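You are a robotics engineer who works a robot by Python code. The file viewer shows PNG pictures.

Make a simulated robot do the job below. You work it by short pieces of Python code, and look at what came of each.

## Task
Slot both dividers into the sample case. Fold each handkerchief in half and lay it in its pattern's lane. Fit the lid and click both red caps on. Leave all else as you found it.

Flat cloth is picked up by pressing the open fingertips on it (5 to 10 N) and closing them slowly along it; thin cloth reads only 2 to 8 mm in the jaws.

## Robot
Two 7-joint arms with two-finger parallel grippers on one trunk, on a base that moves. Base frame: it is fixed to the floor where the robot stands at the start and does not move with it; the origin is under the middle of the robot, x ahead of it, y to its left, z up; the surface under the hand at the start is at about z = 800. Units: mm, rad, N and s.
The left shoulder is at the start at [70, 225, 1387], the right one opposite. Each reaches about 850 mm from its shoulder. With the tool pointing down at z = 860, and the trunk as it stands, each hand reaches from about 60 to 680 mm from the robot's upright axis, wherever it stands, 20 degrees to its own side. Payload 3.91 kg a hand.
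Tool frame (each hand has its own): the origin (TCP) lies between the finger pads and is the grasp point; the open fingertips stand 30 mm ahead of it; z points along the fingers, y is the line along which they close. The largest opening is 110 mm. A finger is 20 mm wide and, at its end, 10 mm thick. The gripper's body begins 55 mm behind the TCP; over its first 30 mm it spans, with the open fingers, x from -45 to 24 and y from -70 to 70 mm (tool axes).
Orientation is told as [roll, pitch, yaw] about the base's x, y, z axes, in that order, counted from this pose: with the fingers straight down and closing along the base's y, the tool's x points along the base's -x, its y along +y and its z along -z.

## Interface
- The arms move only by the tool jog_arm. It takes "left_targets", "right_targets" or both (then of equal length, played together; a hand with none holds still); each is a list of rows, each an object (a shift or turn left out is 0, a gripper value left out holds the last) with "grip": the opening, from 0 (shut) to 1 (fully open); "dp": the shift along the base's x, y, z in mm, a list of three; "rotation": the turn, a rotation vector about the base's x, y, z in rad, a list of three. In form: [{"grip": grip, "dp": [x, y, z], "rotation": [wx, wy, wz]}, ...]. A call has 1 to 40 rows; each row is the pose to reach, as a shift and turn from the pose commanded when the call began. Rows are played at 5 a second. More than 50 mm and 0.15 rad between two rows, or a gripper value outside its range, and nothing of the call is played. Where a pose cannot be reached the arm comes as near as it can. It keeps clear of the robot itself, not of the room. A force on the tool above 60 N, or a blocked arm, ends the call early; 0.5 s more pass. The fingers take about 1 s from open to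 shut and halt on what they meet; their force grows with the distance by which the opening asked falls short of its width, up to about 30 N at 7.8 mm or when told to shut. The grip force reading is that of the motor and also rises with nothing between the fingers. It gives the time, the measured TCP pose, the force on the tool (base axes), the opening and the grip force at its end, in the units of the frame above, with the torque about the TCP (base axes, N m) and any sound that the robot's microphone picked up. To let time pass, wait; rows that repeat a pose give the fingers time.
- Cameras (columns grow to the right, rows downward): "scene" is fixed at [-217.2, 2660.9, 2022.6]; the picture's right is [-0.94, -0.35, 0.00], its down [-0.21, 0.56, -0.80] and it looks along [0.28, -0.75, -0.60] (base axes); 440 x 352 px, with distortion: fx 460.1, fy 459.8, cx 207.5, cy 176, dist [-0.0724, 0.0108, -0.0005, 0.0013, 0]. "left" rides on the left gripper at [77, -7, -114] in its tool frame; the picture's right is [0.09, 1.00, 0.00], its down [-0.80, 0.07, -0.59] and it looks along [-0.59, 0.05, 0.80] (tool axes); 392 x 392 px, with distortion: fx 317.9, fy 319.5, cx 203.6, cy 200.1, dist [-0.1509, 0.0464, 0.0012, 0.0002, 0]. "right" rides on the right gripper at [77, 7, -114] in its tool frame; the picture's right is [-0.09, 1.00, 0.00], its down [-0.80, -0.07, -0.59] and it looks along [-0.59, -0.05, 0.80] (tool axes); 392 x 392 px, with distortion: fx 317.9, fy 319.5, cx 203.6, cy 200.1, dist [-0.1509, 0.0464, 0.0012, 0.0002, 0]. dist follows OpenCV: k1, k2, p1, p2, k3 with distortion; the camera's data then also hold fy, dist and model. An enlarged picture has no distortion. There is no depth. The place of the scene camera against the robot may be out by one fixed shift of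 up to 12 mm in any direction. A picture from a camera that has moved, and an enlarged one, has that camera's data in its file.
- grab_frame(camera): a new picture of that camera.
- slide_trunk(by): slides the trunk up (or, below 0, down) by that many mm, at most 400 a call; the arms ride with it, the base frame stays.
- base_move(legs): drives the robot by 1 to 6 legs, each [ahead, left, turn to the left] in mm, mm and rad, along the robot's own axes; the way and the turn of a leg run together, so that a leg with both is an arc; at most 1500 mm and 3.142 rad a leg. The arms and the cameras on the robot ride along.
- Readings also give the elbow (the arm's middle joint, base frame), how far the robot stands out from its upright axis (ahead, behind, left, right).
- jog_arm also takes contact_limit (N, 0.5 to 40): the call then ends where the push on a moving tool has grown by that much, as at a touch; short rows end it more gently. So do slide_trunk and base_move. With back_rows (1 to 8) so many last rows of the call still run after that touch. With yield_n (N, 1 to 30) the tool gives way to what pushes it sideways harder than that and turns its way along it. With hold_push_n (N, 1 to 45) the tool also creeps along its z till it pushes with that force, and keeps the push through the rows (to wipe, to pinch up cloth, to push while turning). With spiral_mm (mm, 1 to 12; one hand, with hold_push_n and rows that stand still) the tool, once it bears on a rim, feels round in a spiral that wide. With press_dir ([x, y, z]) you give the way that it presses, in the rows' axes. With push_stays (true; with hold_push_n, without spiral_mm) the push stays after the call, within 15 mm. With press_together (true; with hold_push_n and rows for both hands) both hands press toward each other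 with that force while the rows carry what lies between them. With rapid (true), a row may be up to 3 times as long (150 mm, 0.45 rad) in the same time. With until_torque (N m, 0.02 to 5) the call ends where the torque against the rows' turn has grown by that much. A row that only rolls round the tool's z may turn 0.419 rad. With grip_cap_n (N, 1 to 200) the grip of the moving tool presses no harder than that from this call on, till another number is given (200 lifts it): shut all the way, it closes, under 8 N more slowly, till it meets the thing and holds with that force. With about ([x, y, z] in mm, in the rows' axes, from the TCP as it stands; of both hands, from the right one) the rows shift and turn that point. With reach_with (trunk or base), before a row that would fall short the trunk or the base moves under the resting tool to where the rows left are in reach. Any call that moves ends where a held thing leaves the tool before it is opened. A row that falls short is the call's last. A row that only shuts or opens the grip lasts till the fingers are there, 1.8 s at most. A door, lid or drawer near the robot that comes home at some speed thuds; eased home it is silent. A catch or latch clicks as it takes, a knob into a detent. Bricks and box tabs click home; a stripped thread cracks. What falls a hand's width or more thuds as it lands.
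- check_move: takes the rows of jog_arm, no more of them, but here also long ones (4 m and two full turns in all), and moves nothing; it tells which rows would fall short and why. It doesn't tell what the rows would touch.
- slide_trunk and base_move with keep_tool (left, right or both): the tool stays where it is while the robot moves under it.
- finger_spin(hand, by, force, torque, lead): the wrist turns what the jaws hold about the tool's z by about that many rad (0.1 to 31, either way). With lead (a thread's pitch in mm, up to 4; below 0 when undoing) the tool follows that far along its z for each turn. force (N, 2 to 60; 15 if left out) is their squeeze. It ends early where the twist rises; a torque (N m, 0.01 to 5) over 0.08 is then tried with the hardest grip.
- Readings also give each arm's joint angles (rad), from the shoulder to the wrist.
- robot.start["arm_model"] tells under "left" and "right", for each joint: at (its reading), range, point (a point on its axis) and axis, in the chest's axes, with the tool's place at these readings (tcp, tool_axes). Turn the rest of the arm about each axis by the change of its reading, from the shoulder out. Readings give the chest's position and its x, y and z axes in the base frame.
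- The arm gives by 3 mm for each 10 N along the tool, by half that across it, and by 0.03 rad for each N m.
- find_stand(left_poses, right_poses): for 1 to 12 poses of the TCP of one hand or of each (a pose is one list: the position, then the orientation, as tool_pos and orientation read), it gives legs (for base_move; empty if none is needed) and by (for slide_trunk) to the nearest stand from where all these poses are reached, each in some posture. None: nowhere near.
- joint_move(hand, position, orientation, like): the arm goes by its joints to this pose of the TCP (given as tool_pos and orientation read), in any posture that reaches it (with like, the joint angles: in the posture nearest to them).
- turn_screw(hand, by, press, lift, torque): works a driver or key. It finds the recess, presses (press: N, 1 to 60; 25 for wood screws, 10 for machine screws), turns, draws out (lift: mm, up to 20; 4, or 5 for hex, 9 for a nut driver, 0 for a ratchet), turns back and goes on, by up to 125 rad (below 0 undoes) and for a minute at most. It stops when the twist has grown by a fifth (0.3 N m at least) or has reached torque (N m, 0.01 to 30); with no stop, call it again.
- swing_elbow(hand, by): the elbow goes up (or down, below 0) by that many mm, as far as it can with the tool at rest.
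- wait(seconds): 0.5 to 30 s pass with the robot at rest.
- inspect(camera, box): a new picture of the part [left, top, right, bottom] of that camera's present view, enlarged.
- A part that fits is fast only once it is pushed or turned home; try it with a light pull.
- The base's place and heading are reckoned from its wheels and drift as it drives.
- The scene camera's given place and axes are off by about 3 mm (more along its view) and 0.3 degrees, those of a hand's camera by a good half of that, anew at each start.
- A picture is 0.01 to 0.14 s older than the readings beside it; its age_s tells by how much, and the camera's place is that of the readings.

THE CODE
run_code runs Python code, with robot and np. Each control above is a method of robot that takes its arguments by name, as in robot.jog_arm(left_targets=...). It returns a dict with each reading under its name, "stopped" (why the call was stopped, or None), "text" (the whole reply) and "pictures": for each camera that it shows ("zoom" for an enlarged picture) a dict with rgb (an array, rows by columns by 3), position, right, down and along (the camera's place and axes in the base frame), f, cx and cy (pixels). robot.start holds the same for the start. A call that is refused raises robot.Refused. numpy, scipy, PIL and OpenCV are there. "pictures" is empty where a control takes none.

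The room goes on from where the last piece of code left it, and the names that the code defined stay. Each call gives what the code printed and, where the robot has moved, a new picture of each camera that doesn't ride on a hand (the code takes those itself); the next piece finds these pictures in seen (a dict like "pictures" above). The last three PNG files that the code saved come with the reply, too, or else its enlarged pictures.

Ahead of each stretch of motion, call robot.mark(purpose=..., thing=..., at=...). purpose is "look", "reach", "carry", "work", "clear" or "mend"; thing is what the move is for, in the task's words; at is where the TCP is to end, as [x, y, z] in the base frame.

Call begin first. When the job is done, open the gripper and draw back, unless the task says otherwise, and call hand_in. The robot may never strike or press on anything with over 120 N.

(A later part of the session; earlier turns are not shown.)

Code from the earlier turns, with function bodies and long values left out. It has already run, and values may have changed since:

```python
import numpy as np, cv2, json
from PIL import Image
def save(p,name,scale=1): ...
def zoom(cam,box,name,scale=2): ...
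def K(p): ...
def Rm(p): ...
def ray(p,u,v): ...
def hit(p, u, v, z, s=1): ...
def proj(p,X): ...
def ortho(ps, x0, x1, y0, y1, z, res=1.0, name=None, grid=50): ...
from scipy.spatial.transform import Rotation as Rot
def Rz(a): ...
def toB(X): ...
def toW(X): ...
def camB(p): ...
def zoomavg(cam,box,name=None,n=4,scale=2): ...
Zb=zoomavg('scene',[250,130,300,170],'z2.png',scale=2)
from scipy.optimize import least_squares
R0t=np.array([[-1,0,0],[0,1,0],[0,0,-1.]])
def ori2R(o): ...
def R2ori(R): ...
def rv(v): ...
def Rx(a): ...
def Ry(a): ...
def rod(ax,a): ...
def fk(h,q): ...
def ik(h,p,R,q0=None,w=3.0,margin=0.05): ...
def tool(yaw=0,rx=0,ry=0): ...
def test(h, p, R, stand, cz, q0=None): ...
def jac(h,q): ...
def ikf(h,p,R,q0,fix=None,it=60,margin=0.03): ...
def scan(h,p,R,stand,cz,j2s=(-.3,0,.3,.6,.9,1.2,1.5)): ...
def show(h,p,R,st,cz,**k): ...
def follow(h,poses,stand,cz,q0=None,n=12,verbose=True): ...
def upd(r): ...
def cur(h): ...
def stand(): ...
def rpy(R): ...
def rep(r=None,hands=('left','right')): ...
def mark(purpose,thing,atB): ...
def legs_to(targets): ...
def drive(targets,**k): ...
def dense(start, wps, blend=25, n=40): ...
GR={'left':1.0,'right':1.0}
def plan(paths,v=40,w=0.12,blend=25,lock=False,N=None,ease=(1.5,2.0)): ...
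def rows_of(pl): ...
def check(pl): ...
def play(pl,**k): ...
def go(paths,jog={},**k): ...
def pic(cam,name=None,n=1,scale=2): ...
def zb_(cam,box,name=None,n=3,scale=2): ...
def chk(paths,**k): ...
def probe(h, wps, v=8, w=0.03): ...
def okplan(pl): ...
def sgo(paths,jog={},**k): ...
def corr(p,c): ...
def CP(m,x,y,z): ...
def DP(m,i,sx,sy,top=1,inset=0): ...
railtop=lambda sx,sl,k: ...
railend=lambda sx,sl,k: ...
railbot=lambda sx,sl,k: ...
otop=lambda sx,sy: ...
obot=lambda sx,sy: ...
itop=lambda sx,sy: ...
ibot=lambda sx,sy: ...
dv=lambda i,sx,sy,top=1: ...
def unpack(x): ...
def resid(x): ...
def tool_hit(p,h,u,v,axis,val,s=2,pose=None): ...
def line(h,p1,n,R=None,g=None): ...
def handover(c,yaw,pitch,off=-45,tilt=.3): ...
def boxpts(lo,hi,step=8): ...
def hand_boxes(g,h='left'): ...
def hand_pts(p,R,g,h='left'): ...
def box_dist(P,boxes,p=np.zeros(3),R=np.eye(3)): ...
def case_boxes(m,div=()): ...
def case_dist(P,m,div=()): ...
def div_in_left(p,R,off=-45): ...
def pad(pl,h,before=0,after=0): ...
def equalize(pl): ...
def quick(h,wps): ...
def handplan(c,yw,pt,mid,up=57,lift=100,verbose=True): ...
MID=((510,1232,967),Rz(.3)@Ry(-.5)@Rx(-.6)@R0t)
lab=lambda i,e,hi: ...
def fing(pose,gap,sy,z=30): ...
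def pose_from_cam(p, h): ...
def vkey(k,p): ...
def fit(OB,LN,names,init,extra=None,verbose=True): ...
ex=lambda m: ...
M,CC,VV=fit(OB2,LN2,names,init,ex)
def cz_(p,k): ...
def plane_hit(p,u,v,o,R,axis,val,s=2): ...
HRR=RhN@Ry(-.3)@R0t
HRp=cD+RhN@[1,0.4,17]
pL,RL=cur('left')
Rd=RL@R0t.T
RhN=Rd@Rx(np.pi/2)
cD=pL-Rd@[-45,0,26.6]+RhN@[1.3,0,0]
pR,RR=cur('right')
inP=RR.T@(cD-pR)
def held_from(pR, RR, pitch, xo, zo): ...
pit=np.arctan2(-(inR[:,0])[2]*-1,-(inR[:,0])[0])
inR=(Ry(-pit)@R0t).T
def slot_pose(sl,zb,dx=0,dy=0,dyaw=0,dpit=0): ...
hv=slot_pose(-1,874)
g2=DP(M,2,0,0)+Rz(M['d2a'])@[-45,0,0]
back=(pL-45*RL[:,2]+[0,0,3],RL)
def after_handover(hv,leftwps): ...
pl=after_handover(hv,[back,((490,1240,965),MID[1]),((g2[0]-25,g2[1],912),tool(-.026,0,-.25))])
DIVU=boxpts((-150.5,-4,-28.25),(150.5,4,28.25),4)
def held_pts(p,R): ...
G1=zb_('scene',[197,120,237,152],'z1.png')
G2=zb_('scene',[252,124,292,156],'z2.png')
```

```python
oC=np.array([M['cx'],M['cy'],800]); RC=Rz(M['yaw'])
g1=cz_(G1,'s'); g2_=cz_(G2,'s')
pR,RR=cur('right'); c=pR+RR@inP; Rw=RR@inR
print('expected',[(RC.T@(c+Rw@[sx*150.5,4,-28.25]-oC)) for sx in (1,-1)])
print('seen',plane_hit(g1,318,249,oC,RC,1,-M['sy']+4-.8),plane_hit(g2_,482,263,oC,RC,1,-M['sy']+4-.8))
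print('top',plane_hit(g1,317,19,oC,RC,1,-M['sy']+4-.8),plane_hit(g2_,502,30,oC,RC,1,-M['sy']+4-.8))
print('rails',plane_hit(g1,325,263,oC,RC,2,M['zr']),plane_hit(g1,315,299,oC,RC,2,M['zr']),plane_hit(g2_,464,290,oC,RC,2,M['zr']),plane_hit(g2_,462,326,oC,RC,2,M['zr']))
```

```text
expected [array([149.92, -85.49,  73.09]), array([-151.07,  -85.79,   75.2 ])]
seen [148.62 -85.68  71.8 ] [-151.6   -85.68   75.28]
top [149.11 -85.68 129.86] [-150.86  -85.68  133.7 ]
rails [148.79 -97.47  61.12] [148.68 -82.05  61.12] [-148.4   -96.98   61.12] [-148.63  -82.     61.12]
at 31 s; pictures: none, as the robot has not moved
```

```python
# update in-hand pose from the picture: pitch +0.005, x -0.9
inR=inR@Ry(.005); inP=inP+inR@[-.8,0,-.5]
def insert(sl,**k):
    L=[]
    for zb in (872,868,864,860,856,851,846,841,836,831,826,821,816,812,809,806.5,804.5,803):
        p,R=slot_pose(sl,zb,**k); L.append((p,R,0.))
    return {'right':L}
pl=insert(-1); print(pl['right'][0][0]-cur('right')[0]); assert okplan(pl)
mark('work','divider',slot_pose(-1,806.3)[0])
play(pl,contact_limit=8); rep(hands=['right'])
pR,RR=cur('right'); print('bottom z',(pR+RR@inP)[2]-28.25)
G1=zb_('scene',[197,120,237,152],'z1.png'); G2=zb_('scene',[252,124,292,156],'z2.png')
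```

```text
[ 0.98  0.88 -1.62]
t 33.3 stopped: stopped in row 10 (right hand): the force on the tool changed by as much as was asked; the commanded pose now lies on the row's line, as far along as the tool got stand [-63.978, 1055.13, 0.004] chest z 1327.6
  right [460.3, 777.8, 889.8] [-0.004, -0.318, -0.009] gap 8.5 gf 30.0 F [4.5, 0.2, -2.4] T [-0.16, -0.28, 0.14] q [0.06, -0.01, 0.19, 1.69, -0.25, -1.42, 0.08]
  > right joints allow a turn about the tool's z of: [2.269, -4.887]
  > stopped in row 10 (right hand): the force on the tool changed by as much as was asked; the commanded pose now lies on the row's line, as far along as the tool got
bottom z 844.2179682382327
at 33 s; pictures: scene, z1.png, z2.png
```

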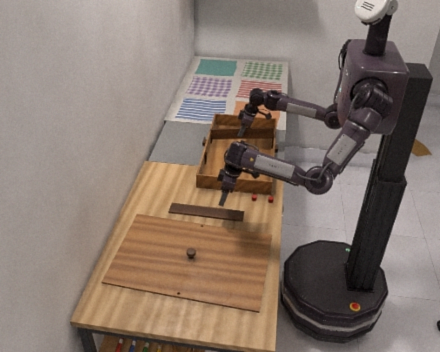

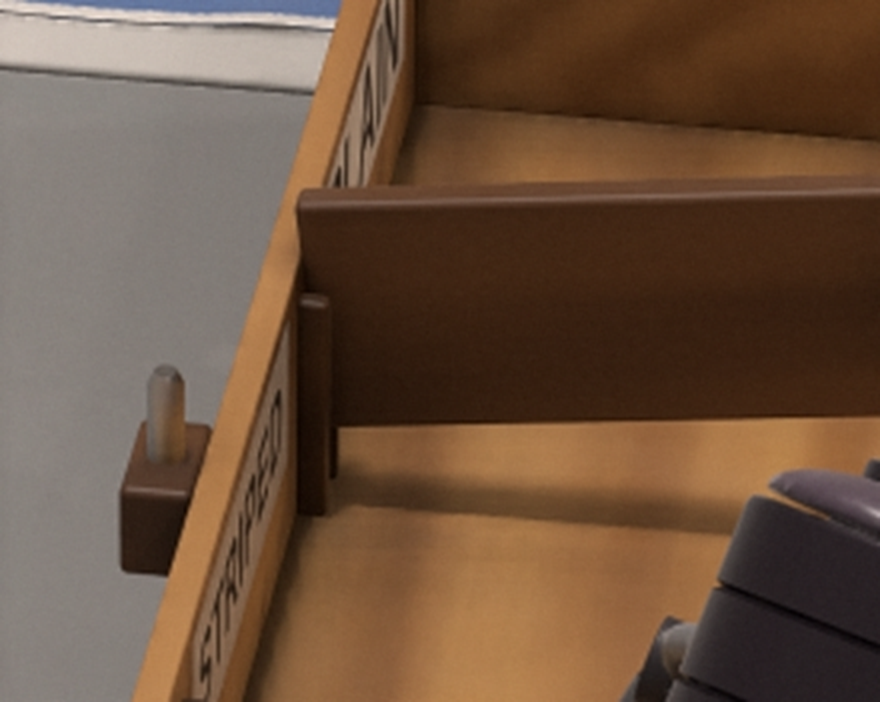

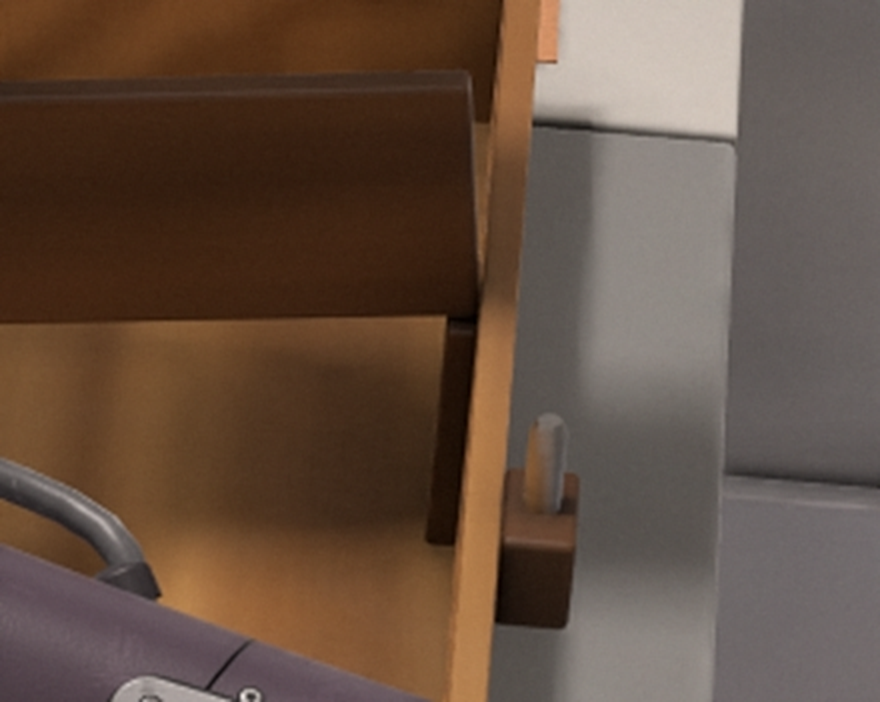

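```python
g1=cz_(G1,'s'); g2_=cz_(G2,'s')
yf=-M['sy']+4-.8-.7
a=[plane_hit(g1,*uv,oC,RC,1,yf) for uv in ((340,427),(879,415),(299,203))]+[plane_hit(g2_,*uv,oC,RC,1,yf) for uv in ((0,323),(445,316),(471,85))]
print(np.array(a))
print('pitch',(a[4][2]-a[0][2])/(a[0][0]-a[4][0]))
G3=zb_('scene',[266,133,280,144],'z1.png',n=4)
g3=cz_(G3,'s'); im=cv2.resize(G3['rgb'],None,fx=2,fy=2,interpolation=cv2.INTER_CUBIC)
im=np.clip((im/255.)**.5*255,0,255).astype(np.uint8); Image.fromarray(im).save('z1.png')
```

```text
[[ 143.54  -86.38   25.62]
 [  23.21  -86.38   40.64]
 [ 153.    -86.38   82.74]
 [ -48.03  -86.38   49.27]
 [-144.78  -86.38   60.6 ]
 [-145.46  -86.38  119.15]]
pitch 0.12132817448356463
at 33 s; pictures: z1.png
```

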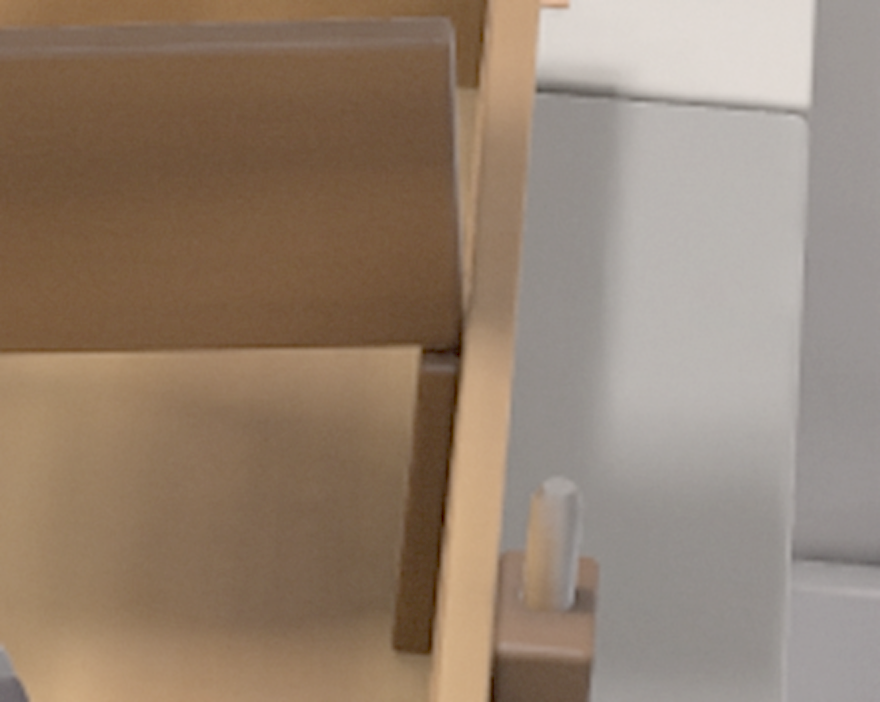

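```python
pR,RR=cur('right')
cNow=oC+RC@[0.2,0,71.7]; cNow=cNow+RR[:,1]*((pR-cNow)@RR[:,1])
ang=rpy(RR)[1]; pit=0.121-ang; inR=(Ry(-pit)@R0t).T; inP=RR.T@(cNow-pR); print(pit,inP,RC.T@(cNow-oC), rpy(RR)[2]-M['yaw'])
def nb(zn,pitch,dy=.75,dyaw=-.005,dx=0): return slot_pose(-1,zn-150*np.sin(pitch),dx=dx,dy=dy,dyaw=dyaw,dpit=pitch)+(0.,)
L=[nb(863,.09),nb(864,.06),nb(863,.045),nb(860,.035),nb(856,.022),nb(852,.01),nb(852,.01)]
for x in L: print(x[0]-pR,np.round(rpy(x[1]),3))
pl={'right':L}; assert okplan(pl)
mark('mend','divider',L[-1][0]); play(pl,contact_limit=12); rep(hands=['right'])
G1=zb_('scene',[197,120,237,152],'z1.png'); G2=zb_('scene',[252,124,292,156],'z2.png')
```

```text
0.43900000000000006 [ 8.44 -0.   15.93] [  0.18 -88.08  72.03] 0.001077381043995804
[-0.74 -0.12  5.82] [-0.   -0.35 -0.01]
[-1.27 -0.11 11.37] [-0.   -0.38 -0.01]
[-1.54 -0.11 12.65] [ 0.   -0.39 -0.01]
[-1.72 -0.11 11.16] [-0.   -0.4  -0.01]
[-1.96 -0.1   9.13] [-0.   -0.42 -0.01]
[-2.17 -0.1   6.94] [-0.   -0.43 -0.01]
[-2.17 -0.1   6.94] [-0.   -0.43 -0.01]
t 34.9 stopped: None stand [-63.978, 1055.13, 0.004] chest z 1327.7
  right [457.2, 777.5, 898.4] [0.004, -0.414, -0.015] gap 8.6 gf 30.0 F [3.6, 1.0, -0.9] T [-0.11, -0.08, -0.08] q [-0.0, -0.02, 0.21, 1.77, -0.26, -1.34, 0.07]
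  > right joints allow a turn about the tool's z of: [1.222, -4.887]
at 35 s; pictures: scene, z1.png, z2.png
```

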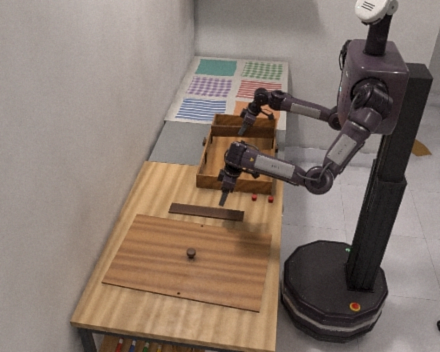

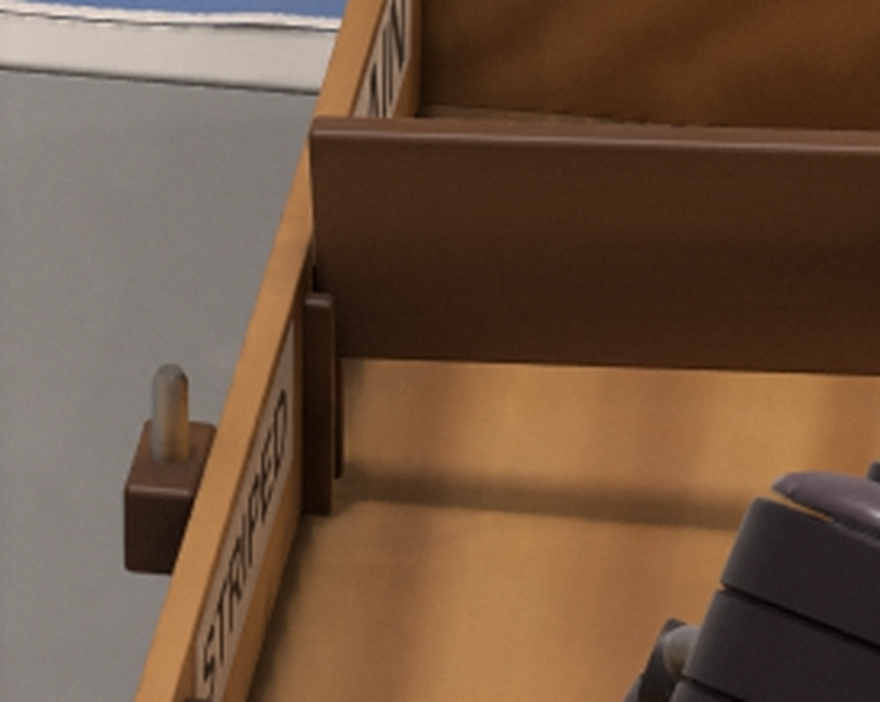

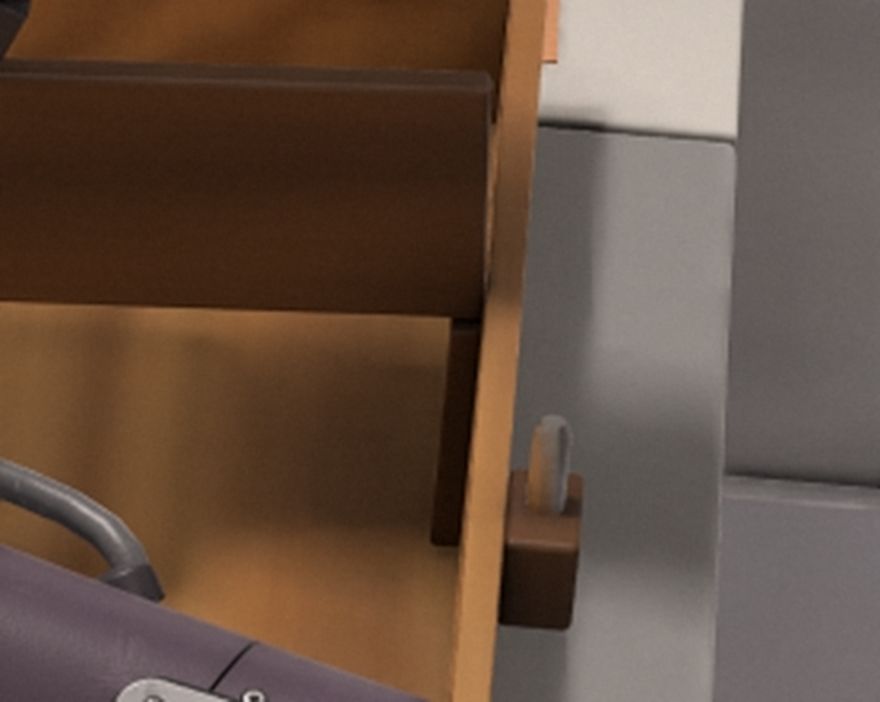

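```python
V8R=pic('right','r.png',3)
G3=zb_('scene',[266,133,280,144],n=8)
im=cv2.resize(G3['rgb'][110:240,160:290],None,fx=6,fy=6,interpolation=cv2.INTER_CUBIC)
im=np.clip((im/255.)**.6*400,0,255).astype(np.uint8); Image.fromarray(im).save('z1.png')
```

```text
at 35 s; pictures: r.png, z1.png
```

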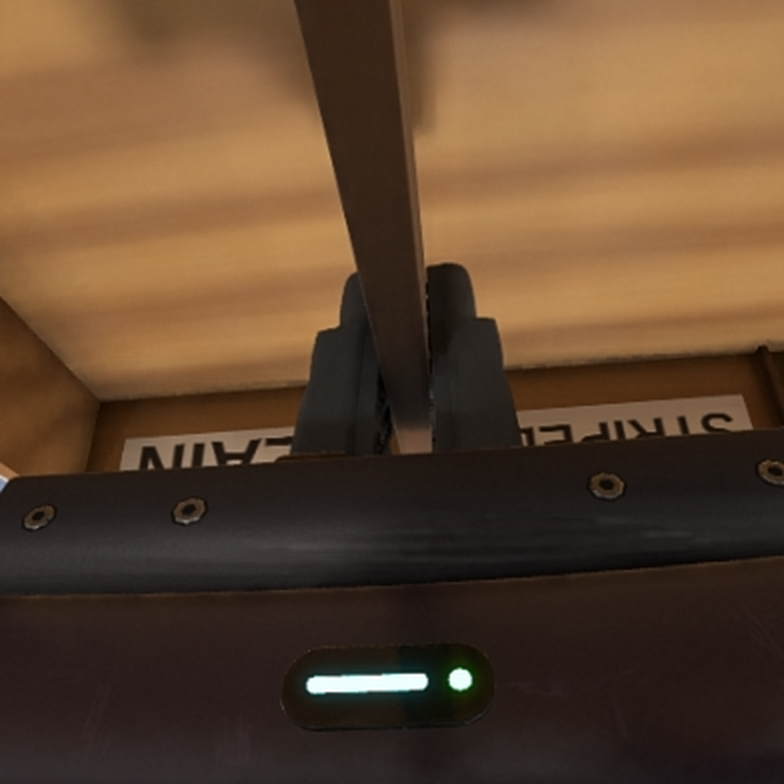

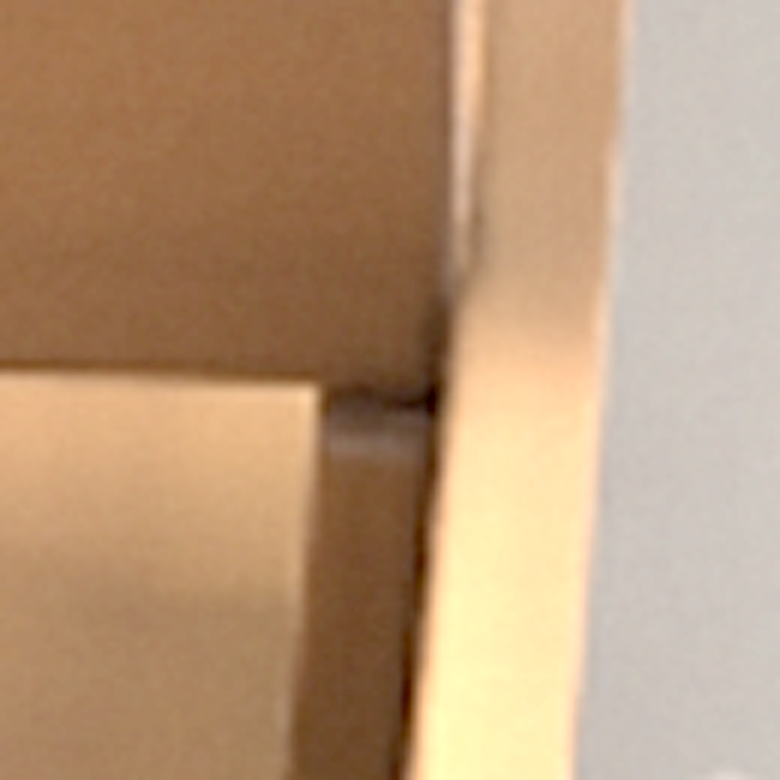

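```python
H1=zb_('right',[25,175,90,240],'z1.png')
H2=zb_('right',[327,155,392,220],'z2.png')
H3=zb_('right',[80,0,310,230],n=6)
im=np.clip((cv2.resize(H3['rgb'],None,fx=2,fy=2,interpolation=cv2.INTER_CUBIC)/255.)**.6*330,0,255).astype(np.uint8); Image.fromarray(im).save('z3.png')
```

```text
at 35 s; pictures: z1.png, z2.png, z3.png
```

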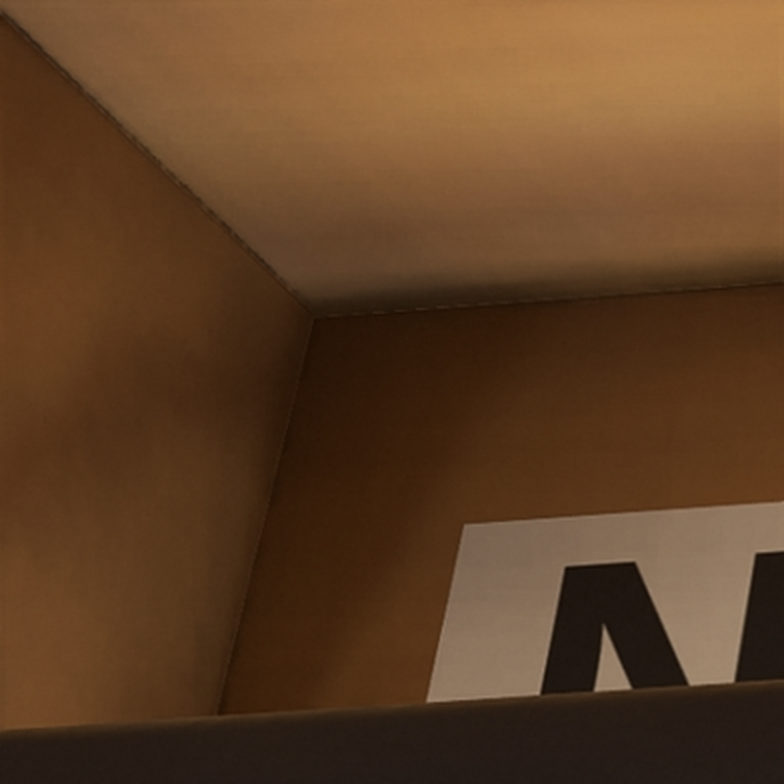

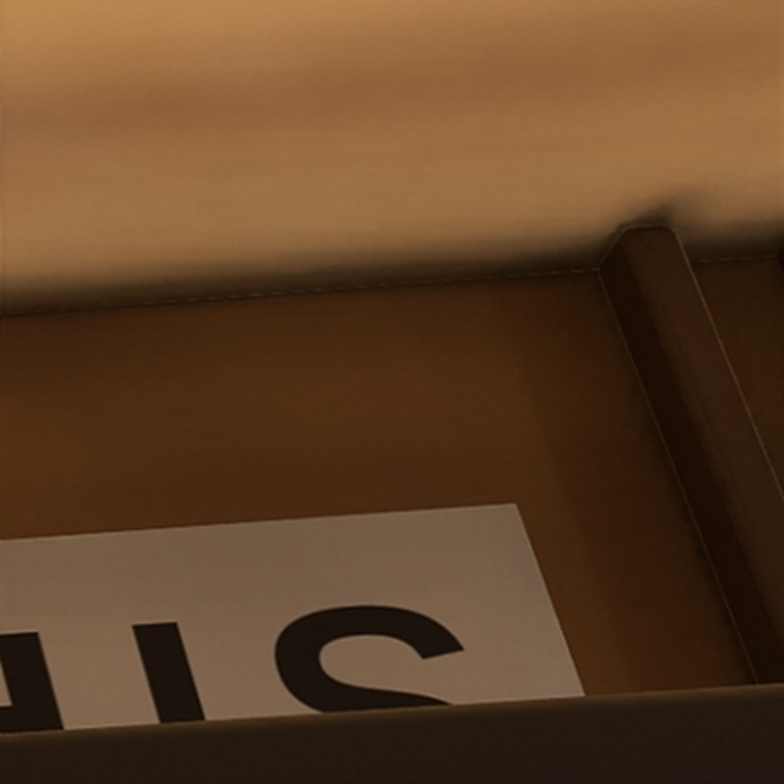

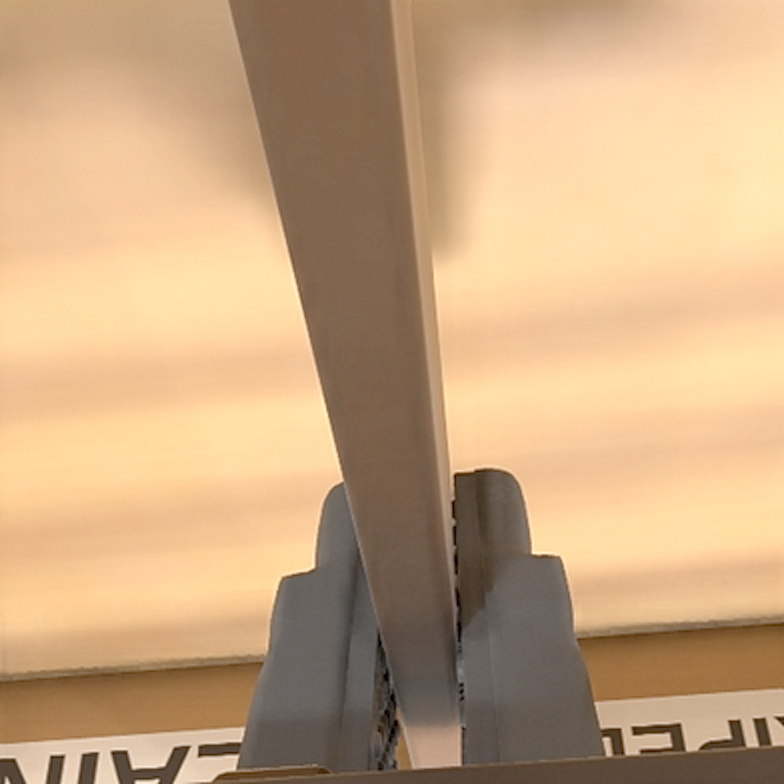

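```python
def fit_case(obs,lines=(),m0=None,free=('cx','cy','yaw'),dz=True,k='r'):
    m0=dict(m0 or M)
    def res(x):
        m=dict(m0); m.update({f:m0[f]+x[i] for i,f in enumerate(free)}); out=[]
        v=x[len(free):]
        for p,u,vv,f,s in obs:
            q=corr(p,CC[k]+v); out+=list(((proj(q,f(m))[0]+.5)*2-.5-[u,vv])/s)
        for p,u,vv,fa,fb,s in lines:
            q=corr(p,CC[k]+v); r=ray(q,(u+.5)/2-.5,(vv+.5)/2-.5); nn=np.cross(fa(m)-q['position'],fb(m)-q['position']); nn/=np.linalg.norm(nn); out.append(r@nn*q['f']*2/s)
        return np.r_[out,v/[.5,.5,.5,.0015,.0015,.0015]]
    s=least_squares(res,np.zeros(len(free)+6),x_scale='jac'); m=dict(m0); m.update({f:m0[f]+s.x[i] for i,f in enumerate(free)})
    print({f:round(m[f],4) for f in free},'view',np.round(s.x[len(free):][:3],2),np.round(s.x[len(free):][3:]*1000,1),'res',np.round(s.fun[:-6],1)); return m,s.x[len(free):]
m8,v8=fit_case([(H1,464,524,lab(-1,-1,0),1.5),(H1,314,318,ibot(1,-1),4),(H2,517,503,lab(0,1,0),1.5),(H2,648,226,railbot(1,1,-1),4)],
  [(H1,783,501,lab(-1,-1,0),lab(1,1,0),1.5),(H2,0,540,lab(-1,-1,0),lab(1,1,0),1.5),(H1,426,701,lab(-1,-1,0),lab(-1,-1,1),1.5),(H2,584,693,lab(0,1,0),lab(0,1,1),1.5),(H1,0,12,ibot(1,-1),ibot(-1,-1),4)])
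o8=np.array([m8['cx'],m8['cy'],800]); R8=Rz(m8['yaw']); h3=corr(H3,CC['r']+v8)
g1=cz_(G1,'s'); g2_=cz_(G2,'s')
a=[plane_hit(g1,*uv,oC,RC,1,yf) for uv in ((345,357),(879,376),(311,133))]+[plane_hit(g2_,*uv,oC,RC,1,yf) for uv in ((0,301),(450,317),(491,86))]
print(np.array(a)); pt_=(a[4][2]-a[0][2])/(a[0][0]-a[4][0]); print('pitch',pt_)
Rdv=R8@Ry(pt_); odv=o8+R8@[0,-m8['sy'],(a[0][2]+a[4][2])/2]
print('cam',Rdv.T@(h3['position']-odv))
print('top -Y edge',[plane_hit(h3,*uv,odv,Rdv,2,57-1.3) for uv in ((229,0),(345,483),(411,768))])
print('bottom +Y edge',[plane_hit(h3,*uv,odv,Rdv,2,1.3) for uv in ((411,0),(434,262),(450,473))])
pR,RR=cur('right'); print('tool',R8.T@(pR-o8),rpy(RR)[2]-m8['yaw'])
```

```text
{'cx': np.float64(456.7108), 'cy': np.float64(865.6675), 'yaw': np.float64(-0.0131)} view [-0.   -0.07  0.04] [0.4 0.  0.1] res [-0.1  0.1  0.  -0.7 -0.6  0.   1.   0.3 -0.1  0.2  0.2  0.2  0.3]
[[ 142.52  -86.38   44.04]
 [  23.6   -86.38   50.71]
 [ 150.41  -86.38  100.76]
 [ -47.71  -86.38   54.94]
 [-145.88  -86.38   60.45]
 [-149.73  -86.38  119.29]]
pitch 0.056896081020286725
cam [-124.14    6.95  115.55]
top -Y edge [array([-92.09,  -4.06,  55.7 ]), array([-48.78,  -4.03,  55.7 ]), array([23.97, -4.38, 55.7 ])]
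bottom +Y edge [array([-60.96,   5.31,   1.3 ]), array([-26.62,   5.38,   1.3 ]), array([19.39,  5.03,  1.3 ])]
tool [  1.6  -88.13  98.4 ] -0.0014926355185778898
at 35 s; pictures: none, as the robot has not moved
```

```python
Zb2=zoomavg('scene',[250,130,300,170],n=10)
def edge_v(im,u0,u1,v0,v1):
    g=im[v0:v1,u0:u1].astype(float).mean(2).mean(1); g=(g/255)**1.0
    a,b=g[:2].mean(),g[-2:].mean(); f=(g-b)/(a-b); return v0-.5+f.sum(),g.round()
A=Zb['rgb']; B=Zb2['rgb']
both=np.hstack([A[45:180,170:260],B[45:180,170:260]])
Image.fromarray(np.clip((cv2.resize(both,None,fx=5,fy=5,interpolation=cv2.INTER_CUBIC)/255.)**.6*330,0,255).astype(np.uint8)).save('z1.png')
print('old: -Y rail far edge',edge_v(A,201,206,57,66))
print('old: +Y rail bottom',edge_v(A,191,197,159,170),'new',edge_v(B,193,199,159,170))
print('old rail2 far edge',edge_v(A,186,191,239,248),'new',edge_v(B,188,193,239,248))
print('old block bottom',edge_v(A,225,240,193,204),'new',edge_v(B,227,242,193,204))
print('new divider bottom',edge_v(B,190,196,69,80),edge_v(B,170,176,68,79))
print('col old',A[58:88,201:205].mean((1,2)).round()); print('col new',B[58:88,203:207].mean((1,2)).round())
s=cz_(camB(Zb2),'s')
for y in (-99.25,-94.25,-83.75,-78.75): print(y,proj(s,CP(M,-146,y,M['zr'])))
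```

```text
old: -Y rail far edge (np.float64(60.56845238095238), array([0., 0., 0., 0., 0., 0., 0., 0., 0.]))
old: +Y rail bottom (np.float64(165.71130952380952), array([0., 0., 0., 0., 0., 0., 0., 0., 0., 0., 0.])) new (np.float64(166.175701839303), array([0., 0., 0., 0., 0., 0., 0., 0., 0., 0., 0.]))
old rail2 far edge (np.float64(242.00957290132547), array([0., 0., 0., 0., 0., 0., 0., 0., 0.])) new (np.float64(240.10000000000002), array([0., 0., 0., 0., 0., 0., 0., 0., 0.]))
old block bottom (np.float64(198.28894364688236), array([0., 0., 0., 0., 0., 0., 0., 0., 0., 0., 0.])) new (np.float64(198.59967567567568), array([0., 0., 0., 0., 0., 0., 0., 0., 0., 0., 0.]))
new divider bottom (np.float64(73.46768178993163), array([0., 0., 0., 0., 0., 0., 0., 0., 0., 0., 0.])) (np.float64(72.70979532163743), array([0., 0., 0., 0., 0., 0., 0., 0., 0., 0., 0.]))
col old [88. 89. 87. 73. 63. 62. 68. 64. 41. 23. 17. 18. 15. 15. 14. 14. 12. 15. 39. 55. 58. 65. 62. 43. 25. 20. 19. 19. 18. 19.]
col new [26. 26. 25. 23. 22. 22. 21. 21. 20. 20. 19. 18. 16. 16. 14. 13. 10.  3.  5. 10. 11. 13. 16. 18. 17. 16. 16. 15. 15. 14.]
-99.25 [[199.    60.59]]
-94.25 [[198.58  65.37]]
-83.75 [[197.7   75.47]]
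-78.75 [[197.28  80.31]]
at 35 s; pictures: z1.png
```

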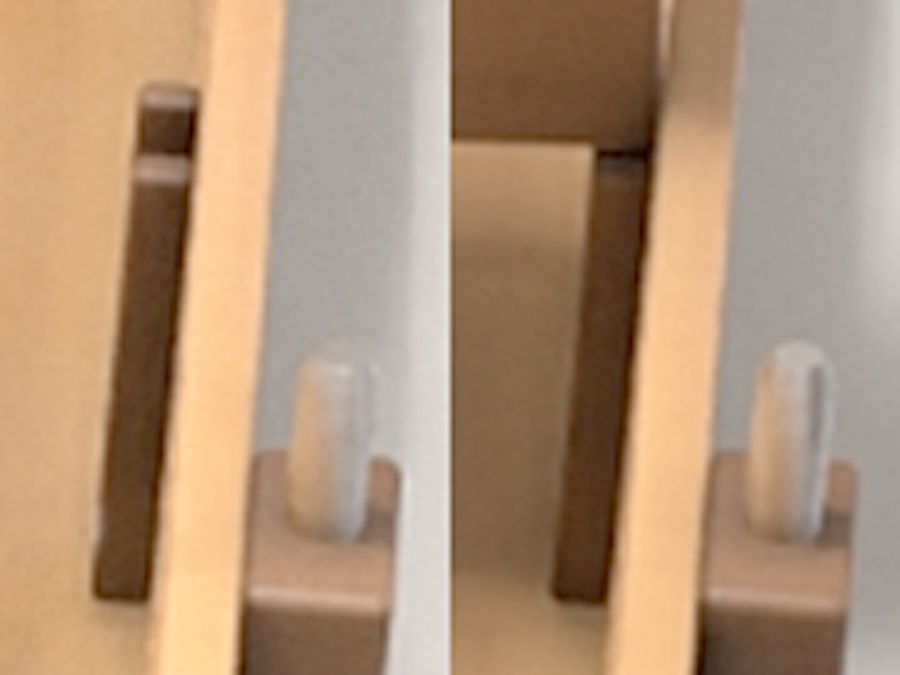

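```python
M['cx']=m8['cx']; M['yaw']=-0.0115; oC=np.array([M['cx'],M['cy'],800]); RC=Rz(M['yaw'])
pR,RR=cur('right')
cNow=np.array([457.9-1.3,pR[1],800+52.2+29]); pitNow=0.057
def inc(dz_near,pitch,dy,dyaw,dx=0.4):
    dp=pitch-pitNow; Q=Rz(dyaw)@rv(RR[:,1]*dp)
    c=cNow+[dx,dy,dz_near-150*dp]
    return (c+Q@(pR-cNow),Q@RR,0.)
L=[inc(0,.04,-.3,.001),inc(-.7,.03,-.6,.002),inc(-1.5,.022,-.9,.004),inc(-3,.016,-1.2,.005),inc(-5,.01,-1.3,.005),inc(-8,.005,-1.0,.004),inc(-8,.005,-1.0,.004)]
for x in L: print(x[0]-pR,np.round(rpy(x[1]),3))
pl={'right':L}; assert okplan(pl)
play(pl,contact_limit=12); rep(hands=['right'])
G1=zb_('scene',[197,120,237,152],'z1.png'); G2=zb_('scene',[252,124,292,156],'z2.png')
```

```text
[ 0.11 -0.3   2.56] [ 0.   -0.43 -0.01]
[-0.06 -0.59  3.36] [ 0.   -0.44 -0.01]
[-0.2  -0.89  3.76] [ 0.   -0.45 -0.01]
[-0.31 -1.19  3.16] [ 0.   -0.46 -0.01]
[-0.41 -1.29  2.06] [ 0.   -0.46 -0.01]
[-0.49 -0.99 -0.19] [ 0.   -0.47 -0.01]
[-0.49 -0.99 -0.19] [ 0.   -0.47 -0.01]
t 36.6 stopped: None stand [-63.978, 1055.13, 0.004] chest z 1327.7
  right [456.9, 776.8, 898.6] [0.009, -0.466, -0.019] gap 8.8 gf 29.7 F [3.4, -0.2, 0.9] T [-0.04, -0.01, 0.06] q [-0.04, -0.03, 0.22, 1.78, -0.26, -1.28, 0.07]
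  > right joints allow a turn about the tool's z of: [0.698, -4.887]
at 37 s; pictures: scene, z1.png, z2.png
```

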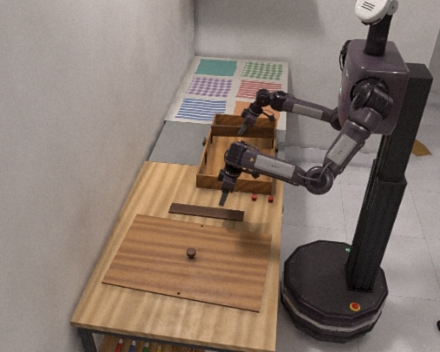

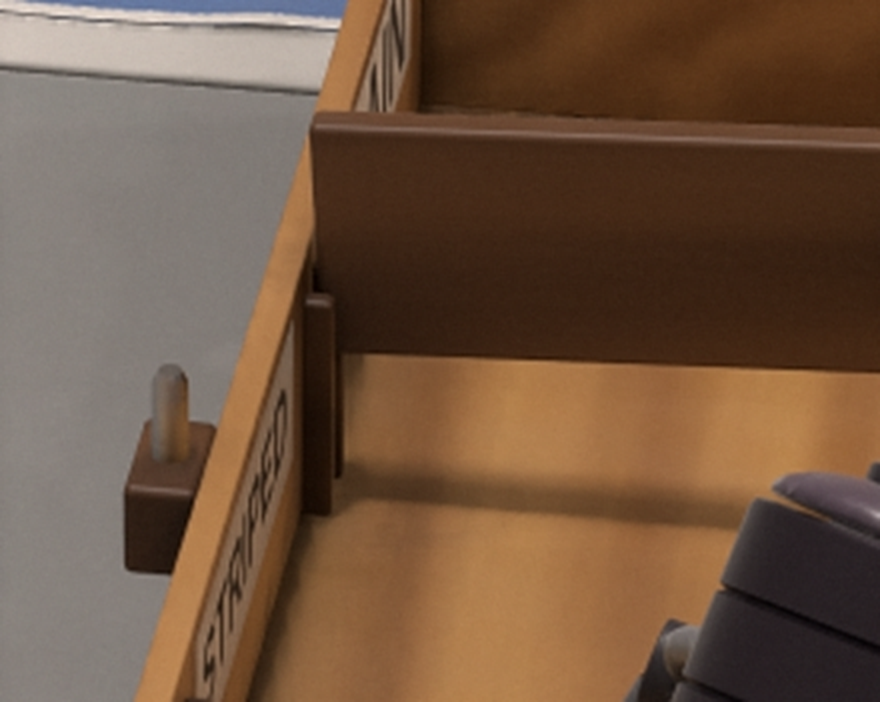

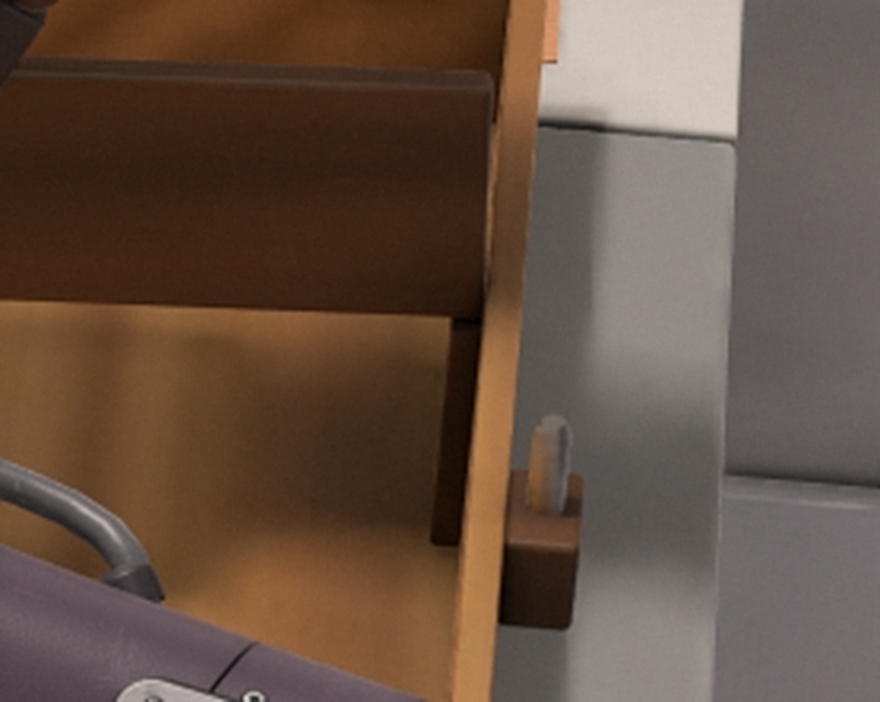

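```python
pR,RR=cur('right')
cNow=np.array([457.9-1.5,pR[1],800+52.8+29]); pitNow=0.052
L=[inc(0,.052,.2,0,dx=1.4),inc(0,.052,.3,0,dx=1.5),inc(-2,.04,.3,0,dx=1.3),inc(-4.5,.025,.3,0,dx=1.0),inc(-4.5,.025,.3,0,dx=1.0)]
for x in L: print(x[0]-pR,np.round(rpy(x[1]),3))
pl={'right':L}; assert okplan(pl)
play(pl); rep(hands=['right'])
G1=zb_('scene',[197,120,237,152],'z1.png'); G2=zb_('scene',[252,124,292,156],'z2.png')
```

```text
[1.4 0.2 0. ] [ 0.01 -0.47 -0.02]
[1.5 0.3 0. ] [ 0.01 -0.47 -0.02]
[ 1.1  0.3 -0.2] [ 0.01 -0.48 -0.02]
[ 0.55  0.31 -0.44] [ 0.01 -0.49 -0.02]
[ 0.55  0.31 -0.44] [ 0.01 -0.49 -0.02]
t 38.0 stopped: None stand [-63.978, 1055.13, 0.004] chest z 1327.7
  right [457.0, 776.6, 897.7] [0.005, -0.49, -0.019] gap 8.6 gf 30.4 F [3.2, 1.9, 1.8] T [-0.22, 0.1, -0.11] q [-0.05, -0.03, 0.22, 1.79, -0.26, -1.24, 0.07]
  > right joints allow a turn about the tool's z of: [0.698, -4.887]
at 38 s; pictures: scene, z1.png, z2.png
```

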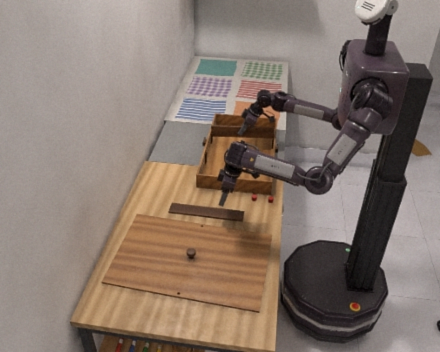

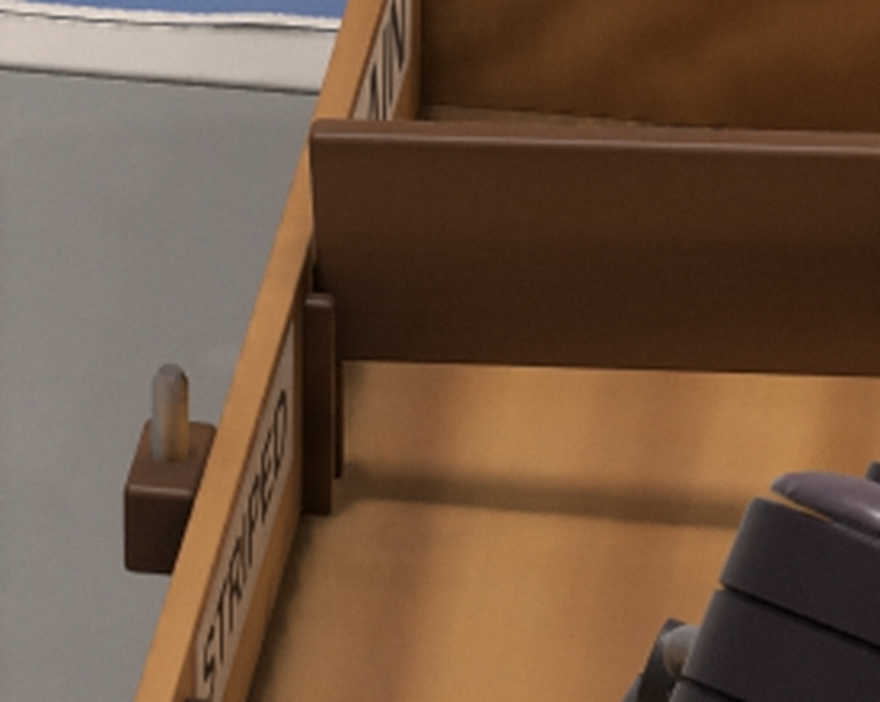

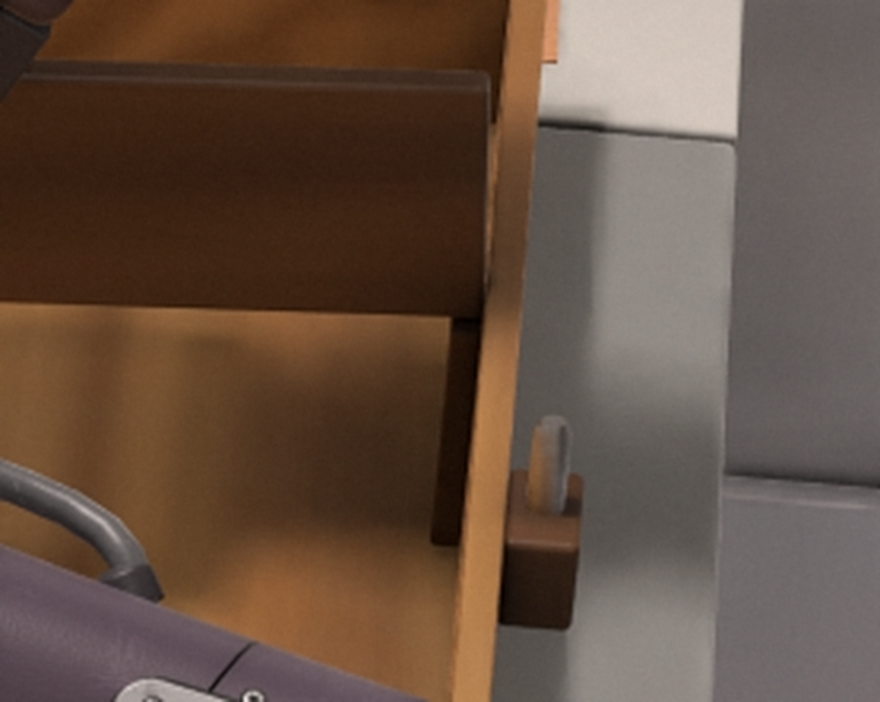

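```python
pR,RR=cur('right')
def rel(dx,dy,dz,dyaw=0,dp=0): return (pR+[dx,dy,dz],Rz(dyaw)@rv(RR[:,1]*dp)@RR,0.)
L=[rel(1.4,0,0),rel(1.4,.3,-.2,-.001),rel(1.4,.6,-.5,-.002),rel(1.4,.9,-.8,-.003),rel(1.4,1.1,-1.1,-.003),rel(1.4,1.1,-1.1,-.003)]
play({'right':L}); rep(hands=['right'])
G1=zb_('scene',[197,120,237,152],'z1.png'); G2=zb_('scene',[252,124,292,156],'z2.png')
def near_gap():
    B=zoomavg('scene',[250,130,300,170],n=8)['rgb']
    a=edge_v(B,190,196,67,82)[0]; b=edge_v(B,227,242,193,204)[0]; print('divider bottom',a,'block',b,'gap',(75.9+(b-198.6)-(a+.26))/.96-1.75)
near_gap()
```

```text
t 39.3 stopped: None stand [-63.978, 1055.13, 0.004] chest z 1327.7
  right [457.2, 777.4, 896.8] [0.003, -0.489, -0.016] gap 8.6 gf 30.0 F [1.6, -0.3, 1.3] T [-0.16, 0.05, 0.05] q [-0.05, -0.02, 0.21, 1.79, -0.26, -1.24, 0.07]
  > right joints allow a turn about the tool's z of: [0.698, -4.887]
divider bottom 73.33891345546431 block 198.61034631103462 gap 0.6577425578857468
at 39 s; pictures: scene, z1.png, z2.png
```

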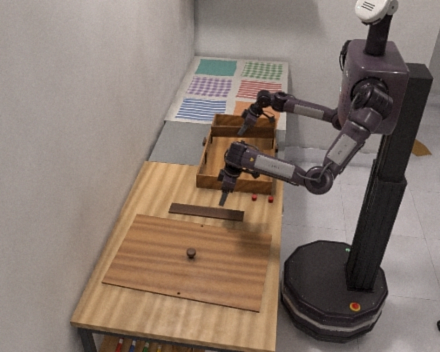

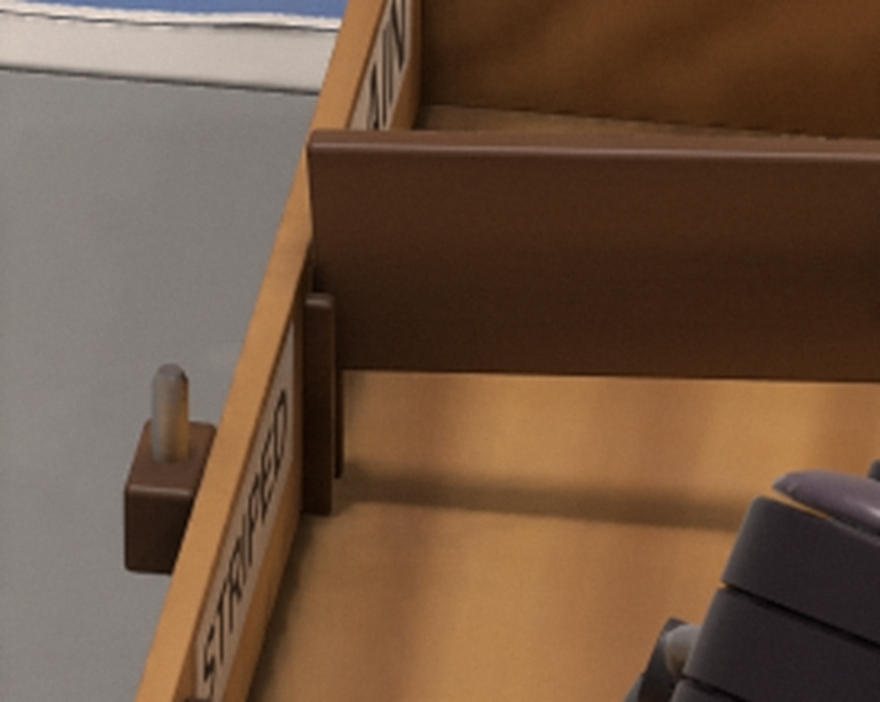

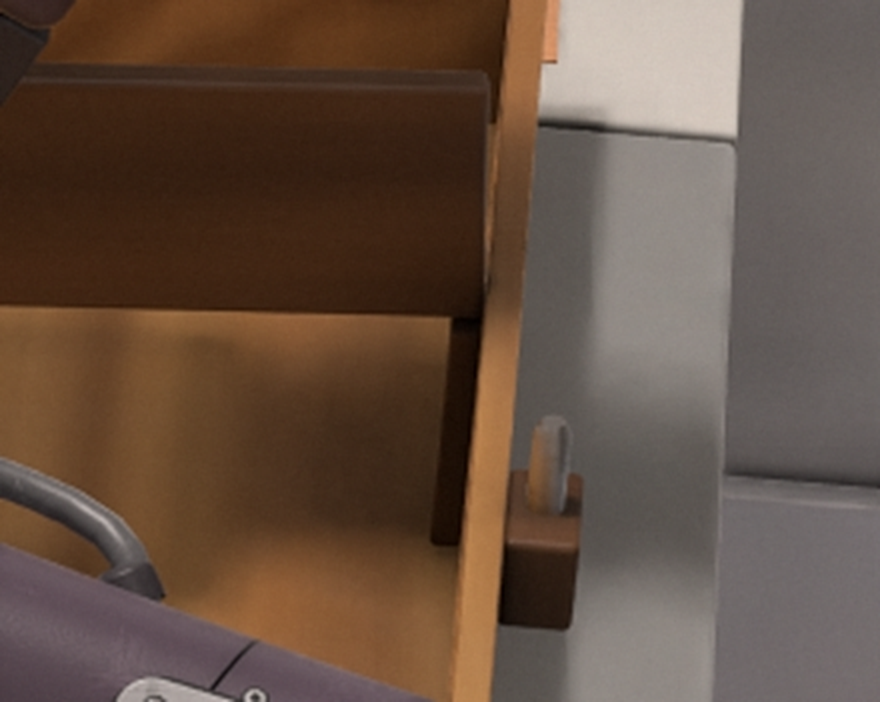

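```python
pR,RR=cur('right')
L=[rel(1.8,0,0)]+[rel(1.8,-1.4*t,-2.2*t,.012*t,-.004*t) for t in np.linspace(0,1,7)[1:]]; L.append(L[-1])
play({'right':L}); rep(hands=['right'])
G1=zb_('scene',[197,120,237,152],'z1.png'); G2=zb_('scene',[252,124,292,156],'z2.png')
near_gap()
```

```text
t 41.2 stopped: None stand [-63.978, 1055.13, 0.004] chest z 1327.7
  right [458.6, 777.0, 894.5] [0.005, -0.496, -0.012] gap 8.7 gf 30.0 F [-0.4, 1.5, 0.4] T [0.01, 0.09, -0.15] q [-0.05, -0.03, 0.22, 1.78, -0.26, -1.23, 0.06]
  > right joints allow a turn about the tool's z of: [0.698, -4.887]
divider bottom 73.35496688741722 block 198.611805256355 gap 0.6425399676435406
at 41 s; pictures: scene, z1.png, z2.png
```

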